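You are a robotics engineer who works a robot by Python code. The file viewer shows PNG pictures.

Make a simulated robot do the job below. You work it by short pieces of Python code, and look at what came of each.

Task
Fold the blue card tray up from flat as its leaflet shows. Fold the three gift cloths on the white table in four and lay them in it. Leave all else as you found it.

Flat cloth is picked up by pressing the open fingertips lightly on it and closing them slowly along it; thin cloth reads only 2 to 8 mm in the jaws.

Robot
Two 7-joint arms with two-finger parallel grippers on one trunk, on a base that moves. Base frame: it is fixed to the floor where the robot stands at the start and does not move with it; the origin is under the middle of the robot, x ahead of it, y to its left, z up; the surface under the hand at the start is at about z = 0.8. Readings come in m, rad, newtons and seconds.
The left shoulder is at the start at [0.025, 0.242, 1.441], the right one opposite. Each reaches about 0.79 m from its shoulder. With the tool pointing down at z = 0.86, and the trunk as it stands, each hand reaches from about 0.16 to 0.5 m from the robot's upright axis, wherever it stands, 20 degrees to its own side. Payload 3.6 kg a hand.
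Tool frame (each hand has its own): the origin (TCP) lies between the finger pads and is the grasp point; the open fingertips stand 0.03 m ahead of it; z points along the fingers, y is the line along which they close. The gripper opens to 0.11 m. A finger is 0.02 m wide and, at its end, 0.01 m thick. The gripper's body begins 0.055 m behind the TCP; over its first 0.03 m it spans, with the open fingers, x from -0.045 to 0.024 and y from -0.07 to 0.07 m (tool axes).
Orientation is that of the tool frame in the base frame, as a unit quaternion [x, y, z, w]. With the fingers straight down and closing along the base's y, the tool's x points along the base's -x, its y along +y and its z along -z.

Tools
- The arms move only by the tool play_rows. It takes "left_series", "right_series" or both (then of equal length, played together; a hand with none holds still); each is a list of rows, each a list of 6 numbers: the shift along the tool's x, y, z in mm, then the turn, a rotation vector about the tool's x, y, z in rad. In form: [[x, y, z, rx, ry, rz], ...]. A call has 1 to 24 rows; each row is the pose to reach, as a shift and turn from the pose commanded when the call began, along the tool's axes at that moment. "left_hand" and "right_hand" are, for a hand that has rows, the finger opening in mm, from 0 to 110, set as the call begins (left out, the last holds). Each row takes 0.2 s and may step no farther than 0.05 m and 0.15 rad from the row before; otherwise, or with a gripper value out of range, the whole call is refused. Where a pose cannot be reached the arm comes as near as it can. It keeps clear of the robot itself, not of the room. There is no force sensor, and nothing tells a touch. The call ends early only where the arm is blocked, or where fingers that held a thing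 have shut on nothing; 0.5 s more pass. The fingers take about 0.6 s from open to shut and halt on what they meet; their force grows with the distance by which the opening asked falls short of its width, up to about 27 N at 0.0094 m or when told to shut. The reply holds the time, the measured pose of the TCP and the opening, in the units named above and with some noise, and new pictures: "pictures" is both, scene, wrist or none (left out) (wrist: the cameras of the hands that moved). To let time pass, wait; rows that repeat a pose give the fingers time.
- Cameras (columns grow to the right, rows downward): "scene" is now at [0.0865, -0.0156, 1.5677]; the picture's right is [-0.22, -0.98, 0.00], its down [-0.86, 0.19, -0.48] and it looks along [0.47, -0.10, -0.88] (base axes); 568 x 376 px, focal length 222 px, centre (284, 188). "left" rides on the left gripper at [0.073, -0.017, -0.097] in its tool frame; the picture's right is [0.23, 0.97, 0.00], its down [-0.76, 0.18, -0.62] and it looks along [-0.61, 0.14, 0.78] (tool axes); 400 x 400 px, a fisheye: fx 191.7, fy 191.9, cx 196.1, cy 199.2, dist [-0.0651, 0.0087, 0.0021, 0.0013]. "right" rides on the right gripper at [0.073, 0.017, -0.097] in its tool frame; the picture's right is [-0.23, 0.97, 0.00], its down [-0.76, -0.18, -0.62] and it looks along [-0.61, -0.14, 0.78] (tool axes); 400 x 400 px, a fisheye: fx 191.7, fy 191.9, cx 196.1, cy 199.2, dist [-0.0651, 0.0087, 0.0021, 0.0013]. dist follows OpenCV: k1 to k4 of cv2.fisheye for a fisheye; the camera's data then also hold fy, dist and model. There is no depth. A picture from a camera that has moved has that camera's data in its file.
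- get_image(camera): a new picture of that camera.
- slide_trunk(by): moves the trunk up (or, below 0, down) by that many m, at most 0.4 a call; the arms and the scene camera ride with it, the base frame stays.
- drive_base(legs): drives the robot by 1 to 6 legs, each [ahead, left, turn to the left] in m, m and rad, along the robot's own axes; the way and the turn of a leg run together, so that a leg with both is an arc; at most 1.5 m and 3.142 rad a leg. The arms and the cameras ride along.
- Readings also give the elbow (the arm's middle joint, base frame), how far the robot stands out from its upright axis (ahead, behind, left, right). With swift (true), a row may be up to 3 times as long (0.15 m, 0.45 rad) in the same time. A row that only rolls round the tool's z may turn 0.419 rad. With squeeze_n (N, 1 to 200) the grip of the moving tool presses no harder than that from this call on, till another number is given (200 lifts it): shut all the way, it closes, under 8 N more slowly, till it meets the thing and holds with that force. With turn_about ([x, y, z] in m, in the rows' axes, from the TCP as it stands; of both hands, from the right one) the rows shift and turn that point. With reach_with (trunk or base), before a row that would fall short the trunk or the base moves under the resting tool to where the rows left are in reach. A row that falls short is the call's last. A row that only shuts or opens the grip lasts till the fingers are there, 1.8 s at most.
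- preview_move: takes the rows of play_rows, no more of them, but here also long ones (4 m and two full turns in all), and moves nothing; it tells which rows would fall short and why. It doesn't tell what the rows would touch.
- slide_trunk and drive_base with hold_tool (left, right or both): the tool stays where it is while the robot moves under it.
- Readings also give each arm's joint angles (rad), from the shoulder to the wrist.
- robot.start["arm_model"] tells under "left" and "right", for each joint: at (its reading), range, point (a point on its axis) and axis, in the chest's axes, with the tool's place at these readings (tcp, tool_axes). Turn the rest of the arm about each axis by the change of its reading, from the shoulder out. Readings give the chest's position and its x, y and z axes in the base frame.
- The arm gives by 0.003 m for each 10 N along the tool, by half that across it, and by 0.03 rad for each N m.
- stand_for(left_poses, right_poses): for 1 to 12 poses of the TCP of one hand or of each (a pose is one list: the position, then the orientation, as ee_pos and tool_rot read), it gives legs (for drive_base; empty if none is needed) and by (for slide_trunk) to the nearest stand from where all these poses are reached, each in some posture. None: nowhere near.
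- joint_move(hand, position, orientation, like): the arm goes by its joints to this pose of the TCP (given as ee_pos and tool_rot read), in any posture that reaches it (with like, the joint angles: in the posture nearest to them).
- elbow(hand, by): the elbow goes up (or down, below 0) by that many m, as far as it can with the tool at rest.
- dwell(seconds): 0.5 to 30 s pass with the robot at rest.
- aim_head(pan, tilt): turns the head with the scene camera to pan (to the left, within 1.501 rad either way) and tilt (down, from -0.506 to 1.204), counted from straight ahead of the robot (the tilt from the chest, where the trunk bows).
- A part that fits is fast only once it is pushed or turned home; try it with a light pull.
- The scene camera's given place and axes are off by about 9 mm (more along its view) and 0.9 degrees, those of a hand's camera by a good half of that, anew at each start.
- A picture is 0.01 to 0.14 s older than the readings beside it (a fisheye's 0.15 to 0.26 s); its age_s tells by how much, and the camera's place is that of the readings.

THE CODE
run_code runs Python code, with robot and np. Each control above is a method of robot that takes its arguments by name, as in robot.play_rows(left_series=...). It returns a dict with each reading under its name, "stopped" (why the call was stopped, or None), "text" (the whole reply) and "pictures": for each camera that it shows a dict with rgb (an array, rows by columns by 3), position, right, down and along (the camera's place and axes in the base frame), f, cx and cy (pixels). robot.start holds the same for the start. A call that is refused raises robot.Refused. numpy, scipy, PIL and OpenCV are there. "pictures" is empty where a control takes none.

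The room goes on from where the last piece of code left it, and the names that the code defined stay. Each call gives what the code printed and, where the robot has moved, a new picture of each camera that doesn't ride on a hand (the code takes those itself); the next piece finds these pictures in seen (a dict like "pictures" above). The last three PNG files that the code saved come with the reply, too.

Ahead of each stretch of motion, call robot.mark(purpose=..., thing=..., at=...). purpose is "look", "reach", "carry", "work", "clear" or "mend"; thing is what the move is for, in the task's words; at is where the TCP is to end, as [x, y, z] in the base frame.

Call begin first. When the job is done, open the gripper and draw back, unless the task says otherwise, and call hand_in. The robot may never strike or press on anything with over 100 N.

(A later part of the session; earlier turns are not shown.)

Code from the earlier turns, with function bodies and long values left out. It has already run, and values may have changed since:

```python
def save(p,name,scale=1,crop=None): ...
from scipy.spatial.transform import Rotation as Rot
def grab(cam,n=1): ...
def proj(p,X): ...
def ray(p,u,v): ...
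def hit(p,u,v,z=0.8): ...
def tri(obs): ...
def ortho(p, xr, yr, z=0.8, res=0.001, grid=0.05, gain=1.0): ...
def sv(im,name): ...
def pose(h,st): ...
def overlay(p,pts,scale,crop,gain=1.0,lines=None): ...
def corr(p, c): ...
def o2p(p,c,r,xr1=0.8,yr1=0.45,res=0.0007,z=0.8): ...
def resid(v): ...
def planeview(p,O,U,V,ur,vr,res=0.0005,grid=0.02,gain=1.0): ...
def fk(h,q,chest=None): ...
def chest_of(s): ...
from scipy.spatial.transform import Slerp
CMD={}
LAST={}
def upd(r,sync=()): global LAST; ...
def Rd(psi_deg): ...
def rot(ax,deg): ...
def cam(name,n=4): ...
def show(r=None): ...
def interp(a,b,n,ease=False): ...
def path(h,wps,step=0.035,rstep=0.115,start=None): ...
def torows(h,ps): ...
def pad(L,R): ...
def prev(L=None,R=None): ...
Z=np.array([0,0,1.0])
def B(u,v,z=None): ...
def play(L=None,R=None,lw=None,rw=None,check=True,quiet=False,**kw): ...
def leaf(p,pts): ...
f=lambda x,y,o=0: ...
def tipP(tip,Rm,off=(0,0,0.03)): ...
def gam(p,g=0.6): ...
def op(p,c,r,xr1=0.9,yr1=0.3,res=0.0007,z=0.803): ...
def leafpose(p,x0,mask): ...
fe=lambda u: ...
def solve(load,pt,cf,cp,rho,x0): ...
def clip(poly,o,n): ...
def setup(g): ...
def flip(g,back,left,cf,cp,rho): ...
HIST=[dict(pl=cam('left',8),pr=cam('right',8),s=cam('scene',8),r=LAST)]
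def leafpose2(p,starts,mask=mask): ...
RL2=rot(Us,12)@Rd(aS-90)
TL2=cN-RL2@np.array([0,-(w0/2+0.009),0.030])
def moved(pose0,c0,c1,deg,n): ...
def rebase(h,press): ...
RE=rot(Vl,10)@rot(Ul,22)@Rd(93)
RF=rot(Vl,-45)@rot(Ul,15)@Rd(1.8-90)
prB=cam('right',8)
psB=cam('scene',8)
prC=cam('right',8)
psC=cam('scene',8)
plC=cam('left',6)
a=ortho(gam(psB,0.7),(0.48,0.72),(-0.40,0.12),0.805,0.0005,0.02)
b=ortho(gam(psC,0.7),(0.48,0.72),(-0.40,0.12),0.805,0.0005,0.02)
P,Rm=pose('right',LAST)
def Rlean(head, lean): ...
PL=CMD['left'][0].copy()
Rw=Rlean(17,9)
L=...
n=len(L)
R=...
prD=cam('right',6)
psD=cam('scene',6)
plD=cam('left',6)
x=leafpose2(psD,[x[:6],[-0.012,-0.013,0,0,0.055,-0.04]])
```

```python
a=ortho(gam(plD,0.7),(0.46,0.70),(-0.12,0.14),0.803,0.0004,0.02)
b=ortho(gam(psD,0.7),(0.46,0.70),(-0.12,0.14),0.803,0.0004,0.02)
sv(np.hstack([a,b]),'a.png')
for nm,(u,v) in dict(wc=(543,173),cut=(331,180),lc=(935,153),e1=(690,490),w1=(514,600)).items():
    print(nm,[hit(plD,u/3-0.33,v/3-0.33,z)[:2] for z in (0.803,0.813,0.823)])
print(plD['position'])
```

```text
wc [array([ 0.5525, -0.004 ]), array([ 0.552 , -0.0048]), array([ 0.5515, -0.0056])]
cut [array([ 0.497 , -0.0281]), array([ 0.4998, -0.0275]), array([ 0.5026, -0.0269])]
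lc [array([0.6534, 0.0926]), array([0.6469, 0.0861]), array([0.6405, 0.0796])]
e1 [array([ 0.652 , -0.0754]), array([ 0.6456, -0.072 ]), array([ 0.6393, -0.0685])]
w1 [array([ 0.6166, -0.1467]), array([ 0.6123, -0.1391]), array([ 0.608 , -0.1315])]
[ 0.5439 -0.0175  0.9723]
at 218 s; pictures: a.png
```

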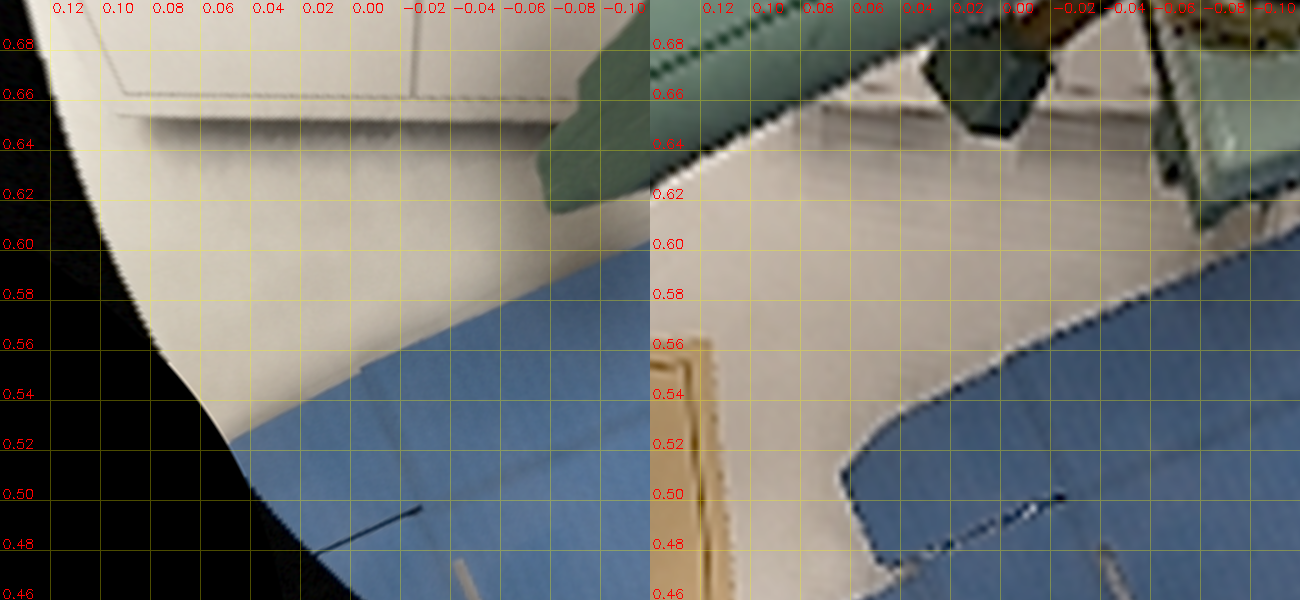

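```python
robot.mark(purpose='mend',thing='card tray wedged in the leaflet stand',at=[0.6135,-0.0754,0.837])
play(L=path('left',[([0.611,-0.0745,0.853],Rw),([0.6135,-0.0754,0.837],Rw,2)]),lw=14)
prE0=cam('right',8); psE0=cam('scene',6); plE0=cam('left',6)
play(L=[CMD['left']]*3,lw=60,check=False)
print(LAST.keys())
r=robot.dwell(seconds=10); upd(r); show()
prE=cam('right',8); psE=cam('scene',6); plE=cam('left',6)
save(gam(plE,0.7),'l.png',3)
a=ortho(gam(prE0,0.6),(0.59,0.85),(-0.39,-0.24),0.805,0.0003,0.01)
b=ortho(gam(prE,0.6),(0.59,0.85),(-0.39,-0.24),0.805,0.0003,0.01)
sv(np.hstack([a,b]),'a.png')
```

```text
left [ 0.6132 -0.0758  0.8363] err mm [-0.3 -0.4 -0.7] rot err [-0.    -0.    -0.003] w 0.014 elbow [0.4429, 0.1652, 1.0529] q [0.993, -0.152, -1.347, 1.115, 1.25, -1.829, 0.431]
right [ 0.657  -0.3456  0.8367] err mm [ 1.5 -1.1 11.7] rot err [-0.004 -0.022 -0.001] w 0.0 elbow [0.3441, -0.231, 0.948] q [0.389, -0.12, 0.614, 1.717, 2.576, 1.998, 0.375]
t 218.7 stopped None base [0.1612, -0.0244, 0.083] out [0.5, 0.3, 0.3, 0.48] chest [0.1949, -0.0199, 1.2416]
left [ 0.6126 -0.0773  0.8369] err mm [-0.9 -1.9 -0.1] rot err [-0.005 -0.001 -0.011] w 0.0483 elbow [0.4429, 0.1652, 1.0529] q [0.991, -0.152, -1.347, 1.119, 1.25, -1.827, 0.426]
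right [ 0.6578 -0.3456  0.8367] err mm [ 2.3 -1.1 11.7] rot err [-0.003 -0.024  0.002] w 0.0 elbow [0.3441, -0.231, 0.948] q [0.391, -0.12, 0.616, 1.717, 2.58, 1.995, 0.375]
t 224.3 stopped None base [0.1612, -0.0244, 0.083] out [0.5, 0.3, 0.3, 0.48] chest [0.1952, -0.0201, 1.2416]
dict_keys(['stopped', 'text', 't', 'left_ee_pos', 'left_tool_rot', 'left_width', 'left_joint angles', 'left_elbow', 'right_ee_pos', 'right_tool_rot', 'right_width', 'right_joint angles', 'right_elbow', "left joints allow a turn about the tool's z of", 'trunk travel left (down, up)', 'robot x, y, heading', 'stands out', 'chest position', 'chest axes', 'head pan, tilt', 'pictures'])
left [ 0.6127 -0.0771  0.8367] err mm [-0.8 -1.7 -0.3] rot err [-0.003 -0.002 -0.015] w 0.0522 elbow [0.4429, 0.1652, 1.0529] q [0.991, -0.152, -1.349, 1.121, 1.248, -1.827, 0.422]
right [ 0.6586 -0.3451  0.8366] err mm [ 3.1 -0.6 11.6] rot err [-0.002 -0.029  0.003] w 0.0 elbow [0.3452, -0.231, 0.9481] q [0.391, -0.122, 0.616, 1.716, 2.583, 1.991, 0.375]
t 234.4 stopped None base [0.1612, -0.0244, 0.083] out [0.5, 0.3, 0.3, 0.48] chest [0.1954, -0.0201, 1.2416]
at 237 s; pictures: scene, l.png, a.png
```

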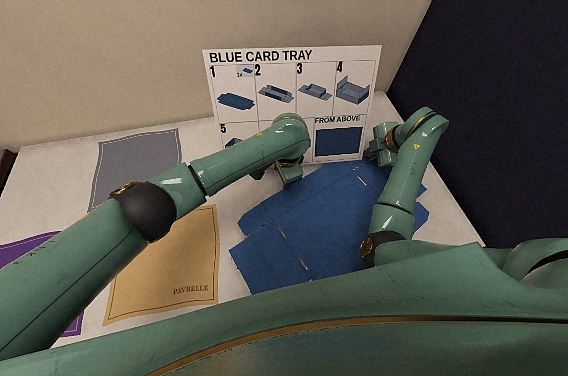

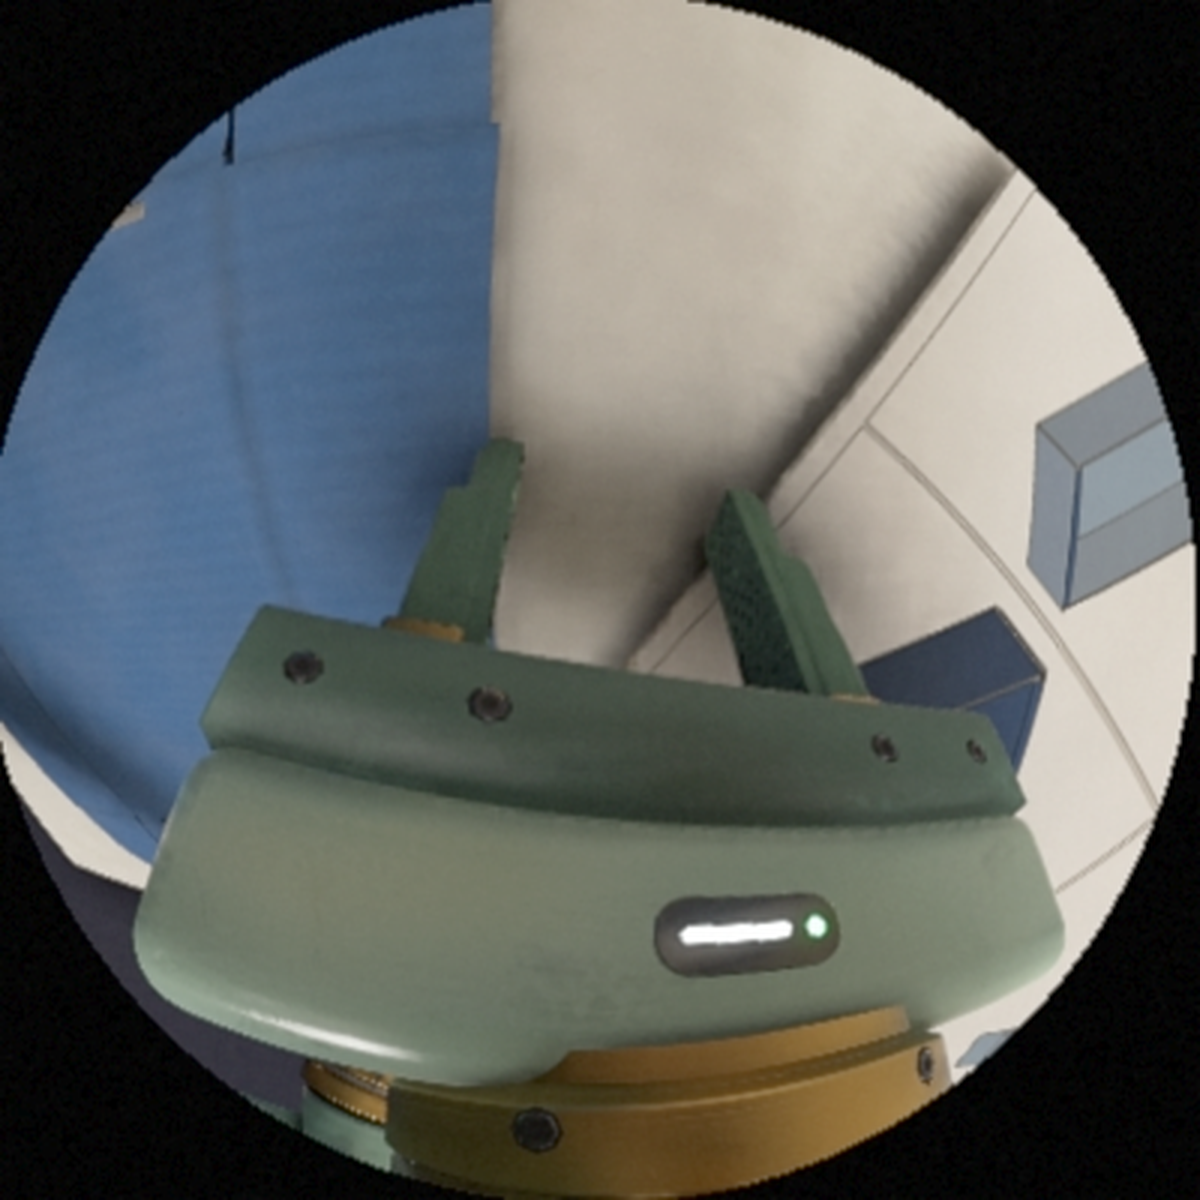

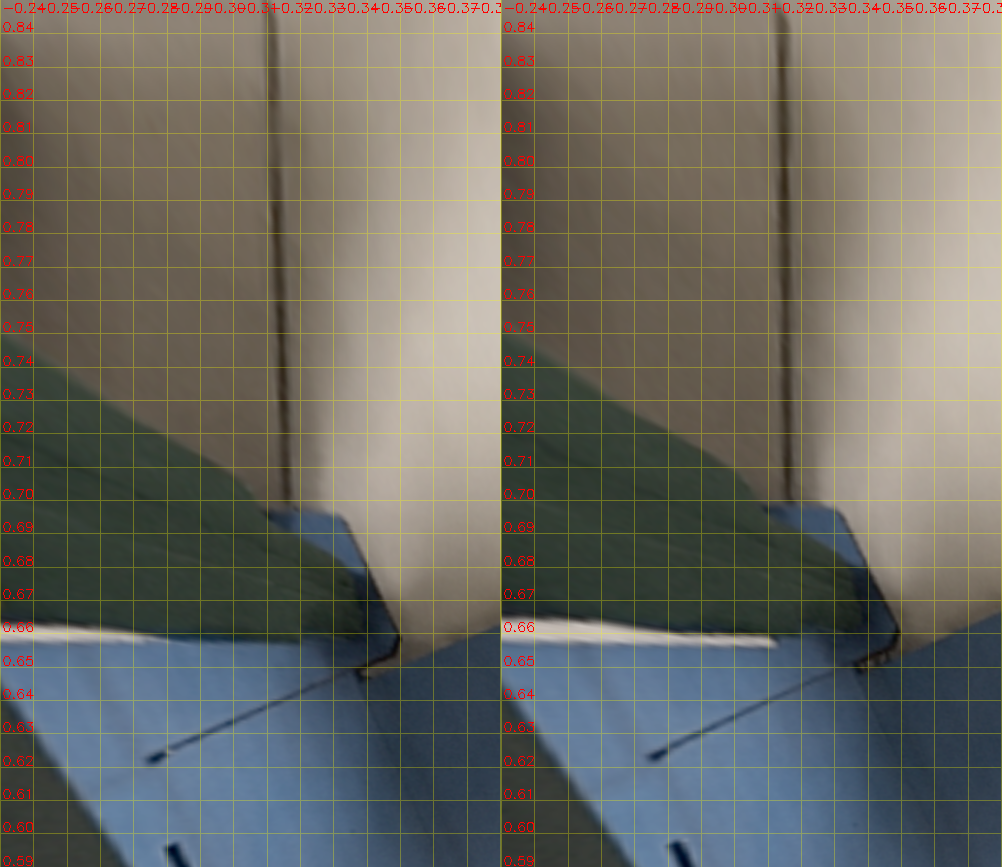

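```python
robot.mark(purpose='mend',thing='leaflet stand',at=[0.71,0.125,0.935])
def Rpinch(head,roll,tilt):
    lu=rot(Z,head)@np.array([0,-1.,0]); lv=rot(Z,head)@np.array([1.,0,0]); Rr=rot(lv,roll)
    le=Rr@(np.sin(np.radians(29))*lv+np.cos(np.radians(29))*Z); lu=Rr@lu
    t=np.radians(tilt); z=np.cos(t)*lu-np.sin(t)*le; x=-(np.sin(t)*lu+np.cos(t)*le)
    return np.array([x,np.cross(z,x),z]).T,lu,le
RP,lu,le=Rpinch(0.2,2.6,35); print(RP,lu,le)
for tl in (25,35,45):
    Rq,_,_=Rpinch(0.2,2.6,tl)
    Pp=np.array([0.690,0.073,0.887])
    L=path('left',[([0.607,-0.074,0.875],Rw),([0.585,0.05,0.91],Rw),([0.62,0.17,0.94],Rot.from_matrix(Slerp([0,1],Rot.from_matrix([Rw,Rq]))(0.6).as_matrix()).as_matrix()),(Pp-0.085*Rq[:,2],Rq),(Pp,Rq),(Pp+0.03*Z,Rq)])
    print(tl,len(L),prev(L)[:600])
```

```text
[[-0.3992  0.8745 -0.2753]
 [ 0.6041  0.025  -0.7965]
 [-0.6897 -0.4843 -0.5383]] [ 0.0035 -0.999  -0.0454] [ 0.4849 -0.038   0.8737]
25 22 left hand would fall short: row 18 (row 18: the arm is stretched; short by 0.004 m and 0.017 rad; another posture of the arm reaches the last pose; with reach_with the robot looks for a place from which the rows are in reach)
35 20 left hand would fall short: row 16, 17 (row 16: the arm is stretched; short by 0.008 m and 0.035 rad; another posture of the arm reaches the last pose; with reach_with the robot looks for a place from which the rows are in reach)
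45 20 left hand would fall short: row 16, 17, 18, 19 (row 16: the arm is stretched; short by 0.01 m and 0.035 rad; another posture of the arm reaches the last pose; with reach_with the robot looks for a place from which the rows are in reach)
at 237 s; pictures: scene
```

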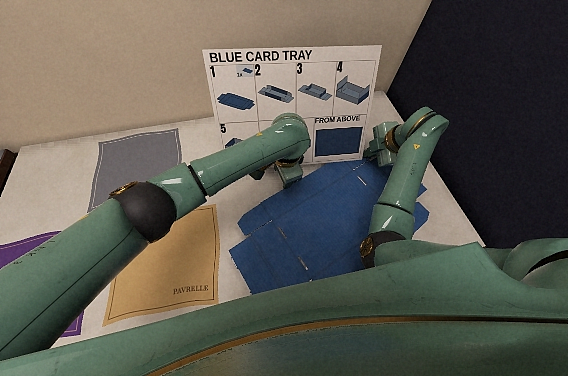

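```python
for tl,s_ in ((12,0.065),(18,0.065),(22,0.055)):
    Rq,lu,le=Rpinch(0.2,2.6,tl)
    Pp=np.array([0.6535,0.083,0.821])+s_*le+0.008*lu
    L=path('left',[([0.607,-0.074,0.875],Rw),([0.585,0.05,0.91],Rw),([0.62,0.17,0.93],Slerp([0,1],Rot.from_matrix([Rw,Rq]))(0.6).as_matrix()),(Pp-0.07*Rq[:,2],Rq),(Pp,Rq),(Pp+0.03*Z,Rq)])
    print(tl,Pp,len(L),prev(L)[:600])
```

```text
12 [0.685  0.0725 0.8774] 22 left hand would fall short: row 19 (row 19: the arm is stretched; short by 0.004 m and 0.035 rad; another posture of the arm reaches the last pose; with reach_with the robot looks for a place from which the rows are in reach)
18 [0.685  0.0725 0.8774] 21 left hand would fall short: row 18 (row 18: the arm is stretched; short by 0.004 m and 0.017 rad; another posture of the arm reaches the last pose; with reach_with the robot looks for a place from which the rows are in reach)
22 [0.6802 0.0729 0.8687] 21 left hand would fall short: row 18 (row 18: the arm is stretched; short by 0.004 m and 0.017 rad; another posture of the arm reaches the last pose; with reach_with the robot looks for a place from which the rows are in reach)
at 239 s; pictures: scene
```

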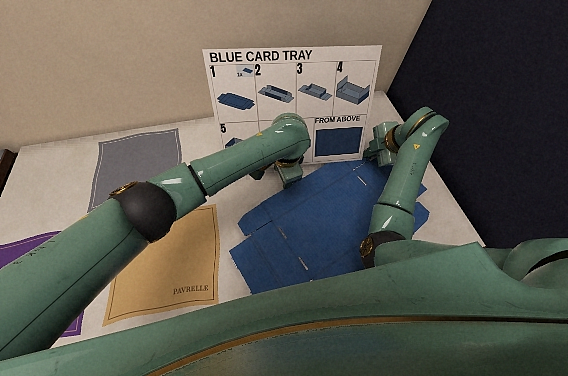

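```python
print(LAST['trunk travel left (down, up)'])
robot.mark(purpose='mend',thing='leaflet stand',at=[0.695,0.14,0.90])
play(L=path('left',[([0.6135,-0.0754,0.838],Rw,2),([0.607,-0.074,0.875],Rw),([0.585,0.05,0.91],Rw)]),lw=40,check=False)
r=robot.slide_trunk(by=-0.06,hold_tool='both'); upd(r); print(r['stopped']); show()
psF=cam('scene',6); plF=cam('left',6)
save(gam(plF,0.7),'l.png',2)
```

```text
[-0.355, 0.408]
left [0.5853 0.0498 0.9094] err mm [ 0.3 -0.2 -0.6] rot err [-0.005  0.    -0.005] w 0.0405 elbow [0.4398, 0.3019, 1.0581] q [1.009, 0.288, -1.251, 1.761, 1.564, -2.178, 0.686]
right [ 0.6586 -0.3453  0.8363] err mm [ 3.1 -0.8 11.3] rot err [-0.004 -0.025  0.002] w 0.0 elbow [0.3452, -0.231, 0.9481] q [0.391, -0.122, 0.618, 1.714, 2.583, 1.99, 0.375]
t 241.7 stopped None base [0.1613, -0.0244, 0.083] out [0.5, 0.3, 0.37, 0.48] chest [0.1954, -0.0197, 1.2417]
None
left [0.5857 0.0499 0.9097] err mm [ 0.7 -0.1 -0.3] rot err [-0.002  0.001 -0.003] w 0.0405 elbow [0.479, 0.3121, 1.036] q [1.206, 0.311, -1.276, 1.897, 1.831, -2.328, 0.918]
right [ 0.657  -0.3454  0.8359] err mm [ 1.5 -0.9 10.9] rot err [-0.002 -0.023  0.002] w 0.0 elbow [0.352, -0.2629, 0.883] q [0.389, -0.009, 0.501, 1.915, 2.515, 2.3, 0.365]
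t 243.3 stopped None base [0.1612, -0.0244, 0.083] out [0.5, 0.3, 0.37, 0.48] chest [0.2125, -0.0185, 1.1828]
at 243 s; pictures: scene, l.png
```

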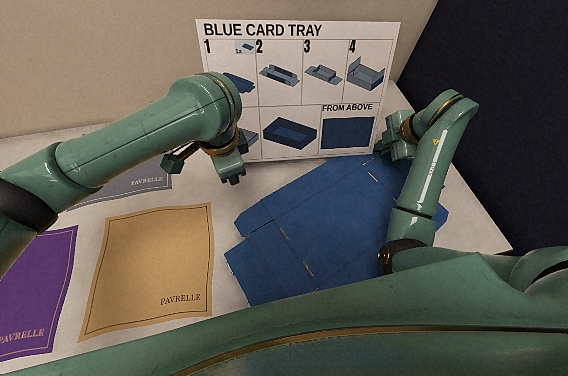

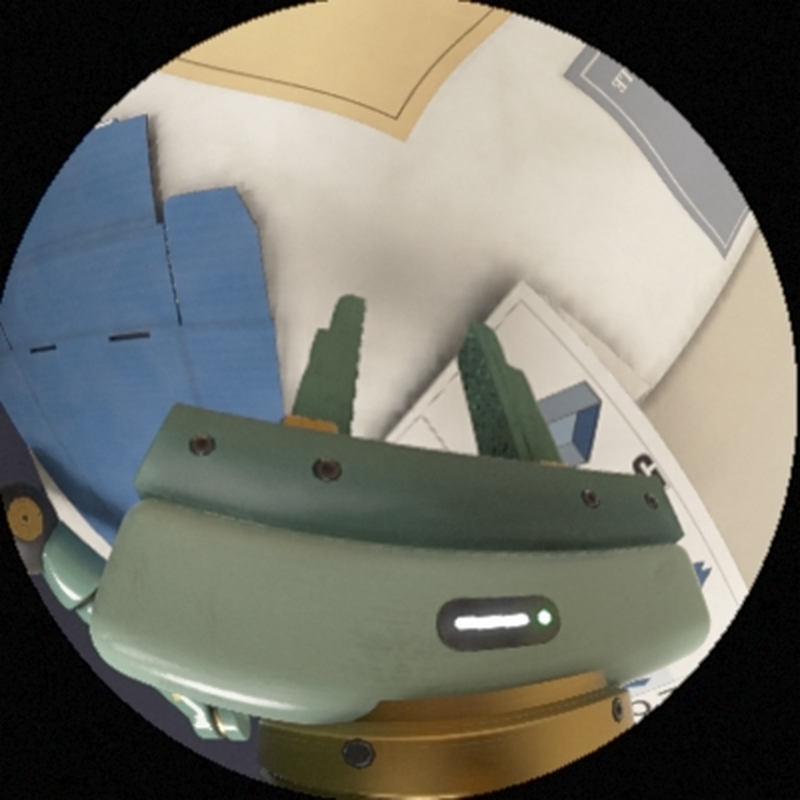

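```python
Rq,lu,le=Rpinch(0.0,2.6,20)
Pp=np.array([0.6535,0.083,0.821])+0.065*le+0.008*lu
L=path('left',[([0.62,0.165,0.925],Slerp([0,1],Rot.from_matrix([Rw,Rq]))(0.6).as_matrix()),(Pp-0.07*Rq[:,2],Rq)])
print(prev(L+path('left',[(Pp,Rq),(Pp+0.03*Z,Rq)],start=L[-1])))
play(L=L)
psF=cam('scene',6); plF=cam('left',6)
x=leafpose2(psF,[[-0.012,-0.013,0,0,0.045,-0.06]])
save(gam(plF,0.7),'l.png',3)
sv(ortho(gam(psF,0.7),(0.45,0.75),(-0.40,0.16),0.805,0.0005,0.02),'b.png')
```

```text
every row is in reach
left [0.6979 0.1364 0.9001] err mm [ 1.3 -0.8 -1.2] rot err [-0.005 -0.    -0.009] w 0.0405 elbow [0.4439, 0.3241, 0.99] q [0.967, 0.318, -0.532, 0.892, 2.487, -2.023, -0.391]
right [ 0.657  -0.3456  0.8359] err mm [ 1.5 -1.1 10.9] rot err [-0.005 -0.022  0.003] w 0.0 elbow [0.3521, -0.264, 0.8809] q [0.391, -0.003, 0.497, 1.918, 2.515, 2.309, 0.365]
t 246.3 stopped None base [0.1612, -0.0244, 0.083] out [0.66, 0.3, 0.4, 0.48] chest [0.2131, -0.0184, 1.1812]
corner shift [-18.1764 -14.008   -1.3166] ang [-0.1833  3.2296 -4.7955] centre shift [ -0.6446 -18.0864  10.0824] fit 6.8189370328719665
at 246 s; pictures: scene, l.png, b.png
```

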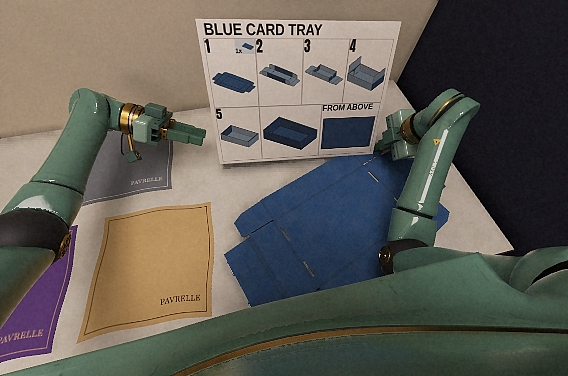

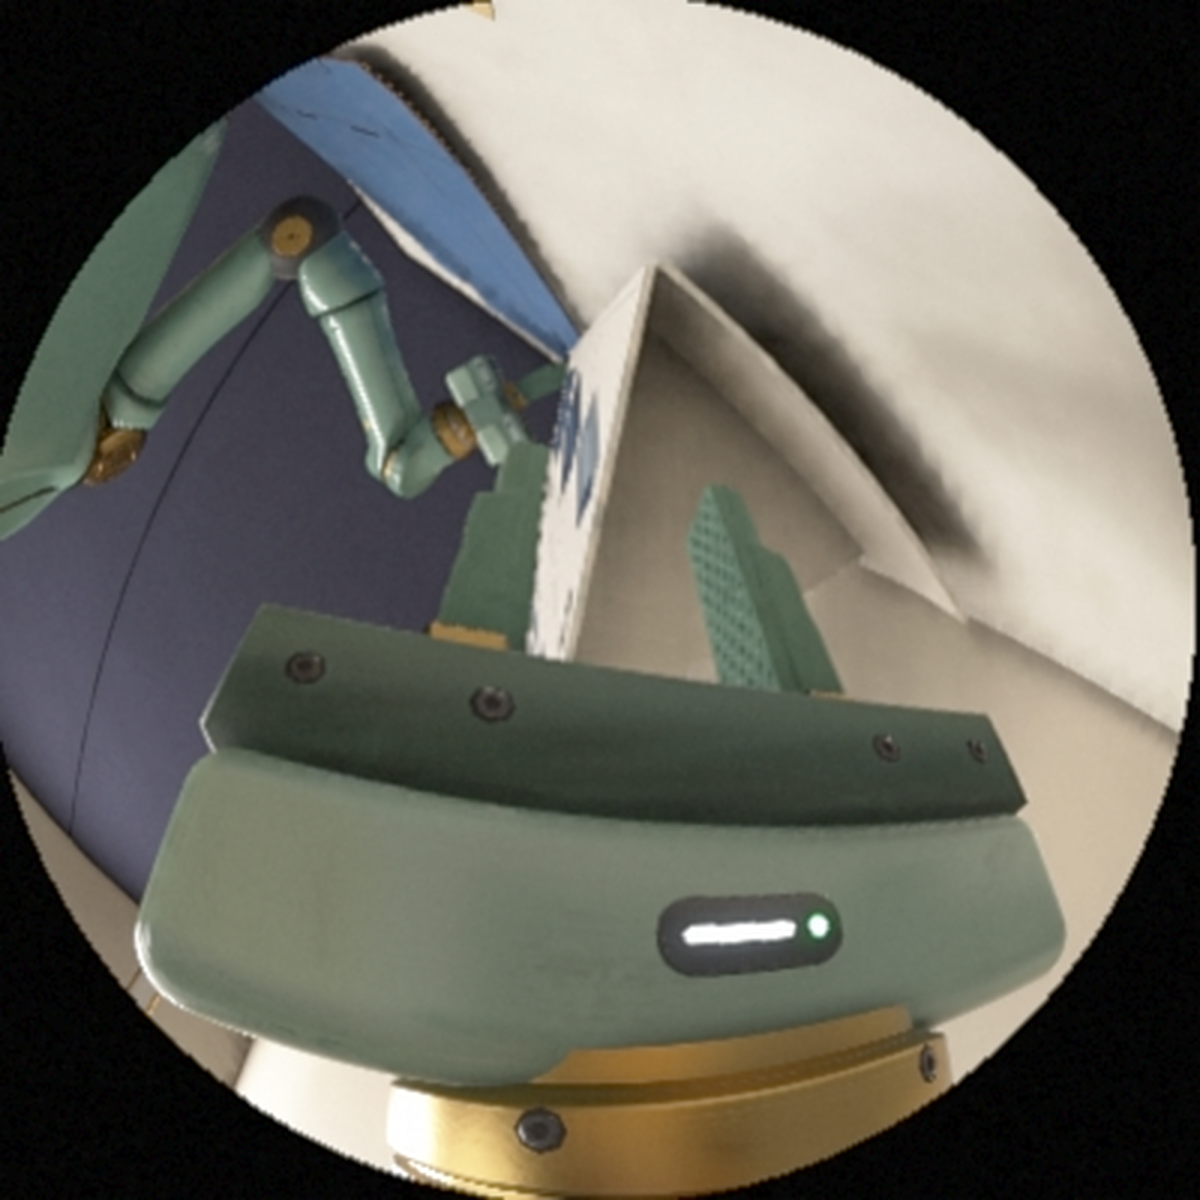

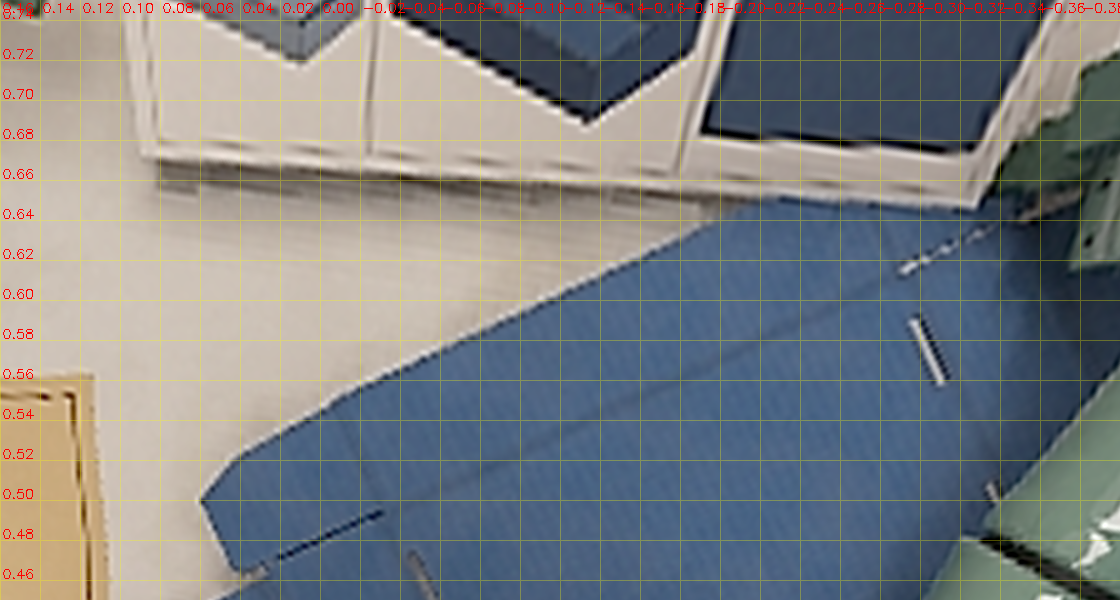

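```python
def hitpl(p,u,v,P0,n):
    d=ray(p,u,v); o=np.array(p['position']); return o+d*((np.array(P0)-o)@n)/(d@n)
Rq,lu,le=Rpinch(-1.0,3.2,20)
for uv in [(653,268),(628,385),(598,520),(566,650)]:
    q=hitpl(plF,uv[0]/3-0.33,uv[1]/3-0.33,[0.657,0.080,0.824],lu); print(q,(q-Pp)@Rq[:,1],(q-Pp)@le)
q=tri([(plF,653/3-.33,268/3-.33),(psF,219.5,163.5)]); print(q)
```

```text
[0.6571 0.0798 0.8275] -0.00013874858569191004 -0.05750630619985914
[0.6771 0.0775 0.862 ] 0.0006595056423755881 -0.01761898162066378
[0.6988 0.075  0.9002] 0.001086384679712347 0.026392637706886865
[0.7206 0.0724 0.941 ] 0.0003574912881786523 0.07268955404519181
(array([0.6564, 0.0844, 0.8285]), [0.001056774140050627, 0.0010567741400503892])
at 246 s; pictures: none, as the robot has not moved
```

```python
robot.mark(purpose='mend',thing='leaflet stand',at=list(Pp))
Pq=Pp+0.0005*Rq[:,1]
play(L=path('left',[(Pq,Rq,4)]),quiet=True)
play(L=[CMD['left']]*2,lw=0,squeeze_n=18,check=False)
def Rr_(h,l):
    h=np.radians(h); l=np.radians(l)
    return np.array([[np.sin(h),-np.cos(h),0],[-np.cos(h)*np.cos(l),-np.sin(h)*np.cos(l),-np.sin(l)],[np.cos(h)*np.sin(l),np.sin(h)*np.sin(l),-np.cos(l)]]).T
ax=rot(Z,-1)@np.array([1.,0,0]); c0=np.array([0.66,-0.335,0.802])
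def rolled(ps_,deg): Q=rot(ax,deg); return (c0+Q@(ps_[0]-c0),Q@ps_[1])
PIN0=CMD['left']
L=[PIN0]*3+[rolled(PIN0,3.5*(i+1)/7) for i in range(7)]
RW=Rr_(13,8)
R=path('right',[([0.655,-0.346,0.845],RE,2),([0.63,-0.335,0.875],RE),([0.59,-0.22,0.90],RW),([0.605,-0.085,0.895],RW)])
robot.mark(purpose='mend',thing='card tray wedged in the leaflet stand',at=[0.605,-0.085,0.895])
play(L=L,R=R)
psG=cam('scene',6); plG=cam('left',6); prG=cam('right',6)
save(gam(plG,0.7),'l.png',2); save(gam(prG,0.7),'r.png',2)
sv(ortho(gam(psG,0.7),(0.45,0.75),(-0.40,0.16),0.805,0.0005,0.02),'b.png')
```

```text
left [0.6858 0.0712 0.8764] err mm [ 0.3 -1.2 -0.8] rot err [-0.006  0.015 -0.005] w 0.0029 elbow [0.4388, 0.293, 0.971] q [0.908, 0.22, -0.56, 0.946, 2.346, -1.888, -0.415]
right [ 0.657  -0.3459  0.836 ] err mm [ 1.5 -1.4 11. ] rot err [-0.004 -0.023  0.002] w 0.0 elbow [0.3521, -0.264, 0.8809] q [0.391, -0.003, 0.497, 1.92, 2.513, 2.309, 0.365]
t 249.7 stopped None base [0.1612, -0.0244, 0.083] out [0.64, 0.3, 0.37, 0.48] chest [0.2132, -0.0184, 1.1812]
left [0.6854 0.0662 0.9008] err mm [ 0.  -0.9 -1.1] rot err [-0.001  0.004 -0.007] w 0.0029 elbow [0.439, 0.3041, 0.975] q [0.92, 0.258, -0.59, 1.091, 2.309, -1.857, -0.298]
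right [ 0.6049 -0.0858  0.8948] err mm [-0.1 -0.8 -0.2] rot err [0.002 0.002 0.003] w 0.0 elbow [0.4519, -0.3098, 0.942] q [0.773, 0.279, -0.764, 1.981, 2.44, 2.892, 1.075]
t 253.2 stopped None base [0.1612, -0.0244, 0.083] out [0.64, 0.3, 0.38, 0.38] chest [0.2154, -0.0198, 1.1811]
at 253 s; pictures: scene, l.png, r.png, b.png
```

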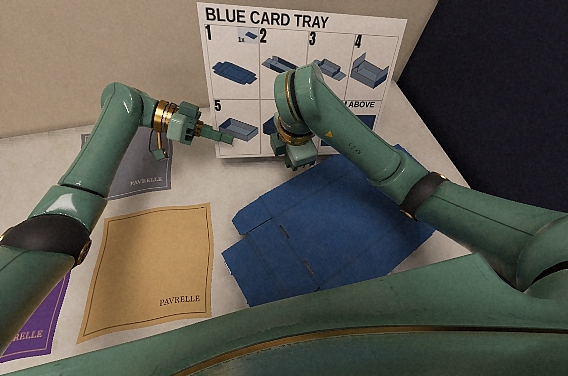

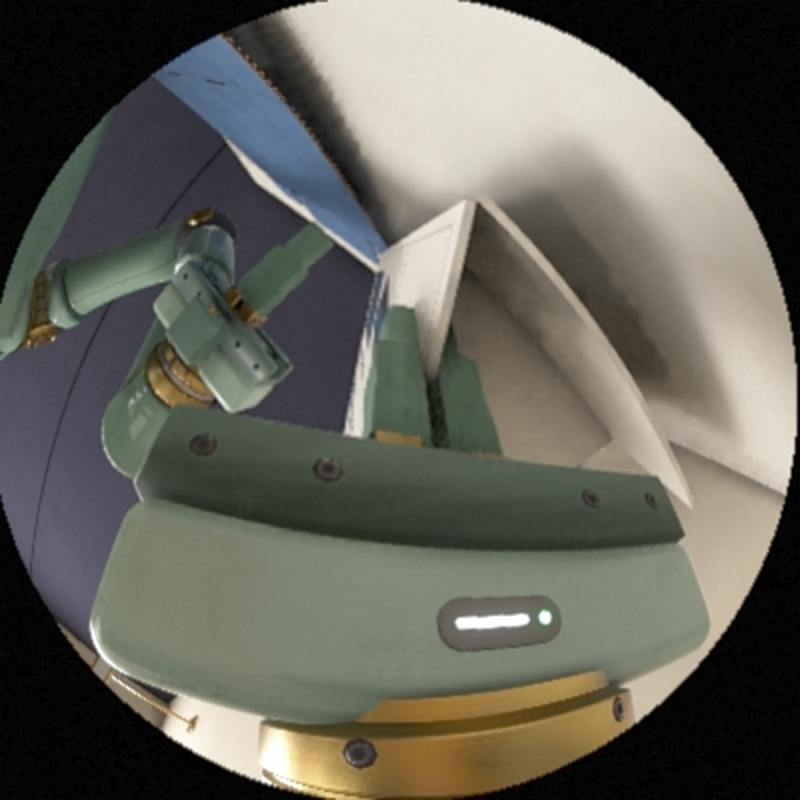

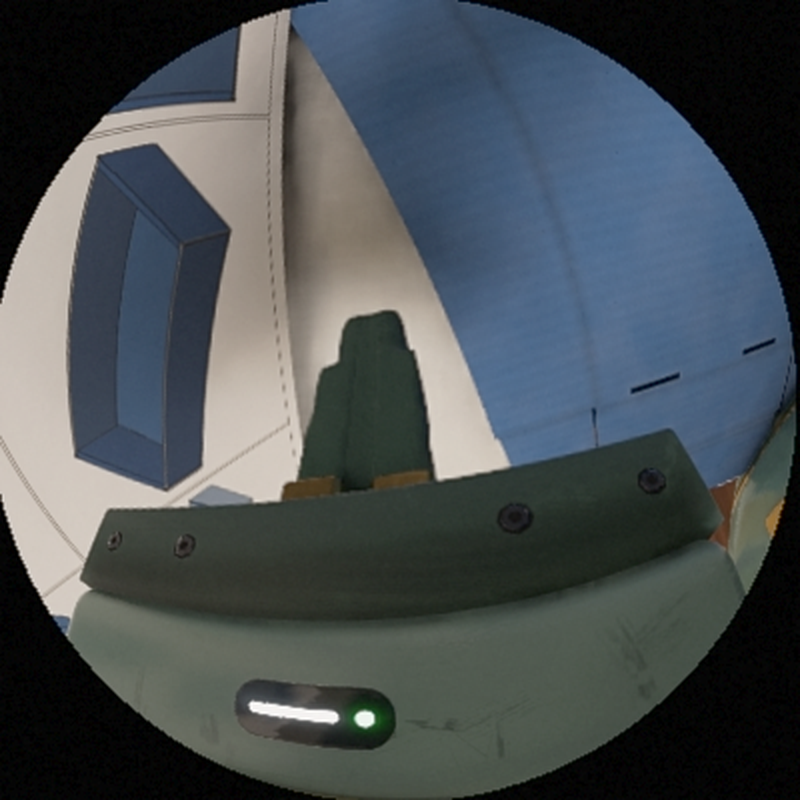

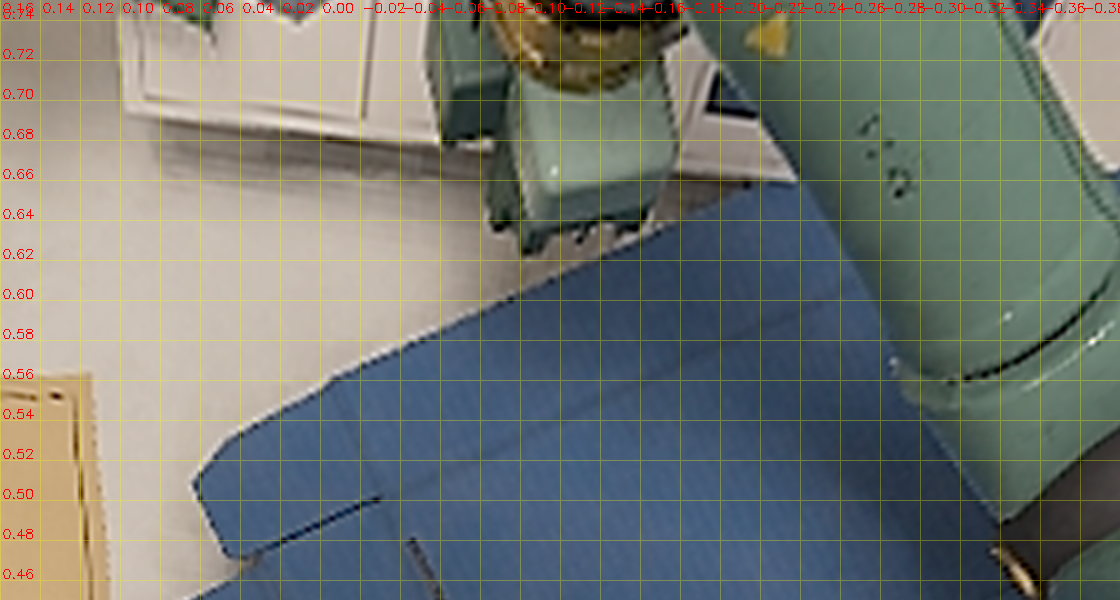

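```python
def sp(p,x,y,z): 
    uv=proj(p,[x,y,z]); return (p,uv[0],uv[1])
print('cut',tri([sp(psG,0.502,-0.031,0.805),(prG,594/2-.25,410/2-.25)]))
print('corner',tri([sp(psG,0.559,-0.004,0.805),(prG,496/2-.25,439/2-.25)]))
for z in (0.815,0.825,0.835):
    print(z,'wall',[hit(prG,u/2,v/2,z)[:2] for u,v in [(300,35),(380,170),(440,300),(496,439)]],'plate',[hit(prG,u/2,v/2,z)[:2] for u,v in [(290,35),(283,170),(289,300),(302,440)]])
save(gam(plG,0.7),'l.png',6,(60,0,260,170))
```

```text
cut (array([ 0.4941, -0.03  ,  0.8274]), [0.0010822875900528136, 0.0010822875900528706])
corner (array([ 0.5473, -0.0045,  0.8301]), [0.0009912566664190615, 0.0009912566664189442])
0.815 wall [array([ 0.6491, -0.2093]), array([ 0.6144, -0.138 ]), array([ 0.586 , -0.0765]), array([0.5434, 0.0121])] plate [array([ 0.6537, -0.2103]), array([ 0.6582, -0.1405]), array([ 0.6615, -0.0725]), array([0.669 , 0.0309])]
0.825 wall [array([ 0.6454, -0.2059]), array([ 0.6128, -0.139 ]), array([ 0.5862, -0.0812]), array([0.5462, 0.002 ])] plate [array([ 0.6497, -0.2069]), array([ 0.6539, -0.1413]), array([ 0.657 , -0.0775]), array([0.6641, 0.0196])]
0.835 wall [array([ 0.6417, -0.2026]), array([ 0.6113, -0.14  ]), array([ 0.5863, -0.086 ]), array([ 0.5489, -0.0082])] plate [array([ 0.6457, -0.2035]), array([ 0.6497, -0.1422]), array([ 0.6526, -0.0825]), array([0.6592, 0.0083])]
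at 253 s; pictures: l.png
```

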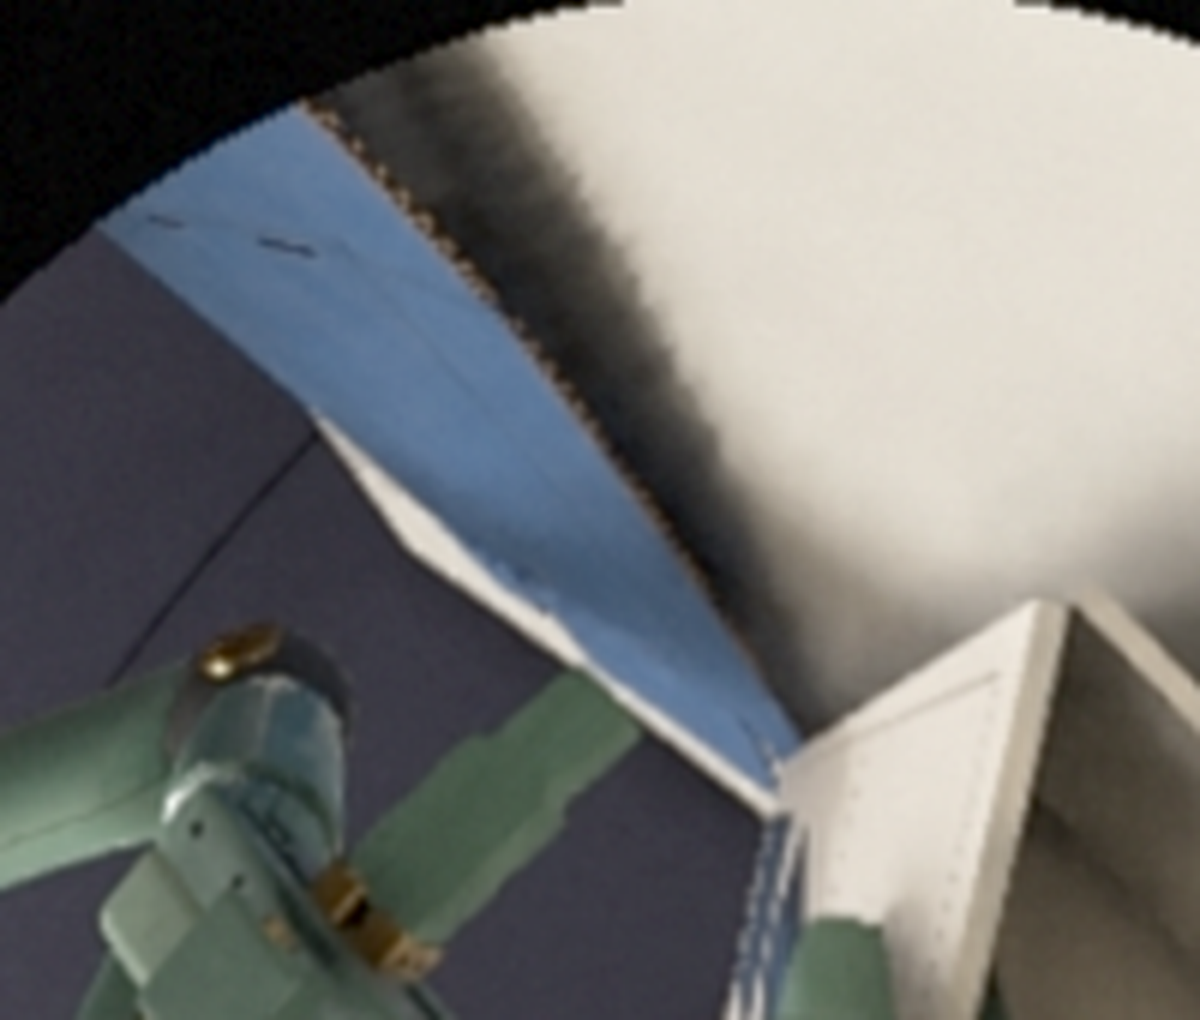

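```python
robot.mark(purpose='mend',thing='card tray wedged in the leaflet stand',at=[0.618,-0.08,0.838])
play(R=path('right',[([0.614,-0.081,0.865],RW),([0.618,-0.08,0.8375],RW,2)]),rw=20,quiet=True)
play(R=[CMD['right']],rw=44,squeeze_n=200,check=False)
play(L=[rolled(PIN0,3.5+2.6*(i+1)/4) for i in range(4)],check=True)
psH=cam('scene',6); plH=cam('left',6); prH=cam('right',6)
save(gam(plH,0.7),'l.png',5,(60,0,300,200)); save(gam(prH,0.7),'r.png',3)
sv(ortho(gam(psH,0.7),(0.45,0.75),(-0.40,0.16),0.805,0.0005,0.02),'b.png')
```

```text
left [0.6847 0.0654 0.8999] err mm [-0.7 -1.7 -2. ] rot err [-0.005  0.008 -0.013] w 0.0029 elbow [0.4398, 0.303, 0.975] q [0.922, 0.253, -0.593, 1.079, 2.318, -1.868, -0.304]
right [ 0.6194 -0.0807  0.8384] err mm [ 1.4 -0.7  0.9] rot err [ 0.003  0.002 -0.005] w 0.0435 elbow [0.4099, -0.277, 0.9081] q [0.599, 0.152, -0.637, 1.84, 2.435, 2.59, 1.105]
t 254.8 stopped None base [0.1612, -0.0244, 0.083] out [0.64, 0.3, 0.38, 0.34] chest [0.2151, -0.0197, 1.1816]
left [0.6846 0.0609 0.9169] err mm [-0.7 -1.2 -3.2] rot err [-0.008 -0.009 -0.014] w 0.0031 elbow [0.4428, 0.3069, 0.9799] q [0.941, 0.269, -0.614, 1.152, 2.29, -1.85, -0.236]
right [ 0.6199 -0.0803  0.8436] err mm [ 1.9 -0.3  6.1] rot err [ 0.001 -0.007 -0.005] w 0.0423 elbow [0.413, -0.2789, 0.91] q [0.611, 0.159, -0.646, 1.848, 2.429, 2.608, 1.105]
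t 256.0 stopped None base [0.1612, -0.0244, 0.083] out [0.64, 0.3, 0.38, 0.34] chest [0.2145, -0.0194, 1.1816]
at 256 s; pictures: scene, l.png, r.png, b.png
```

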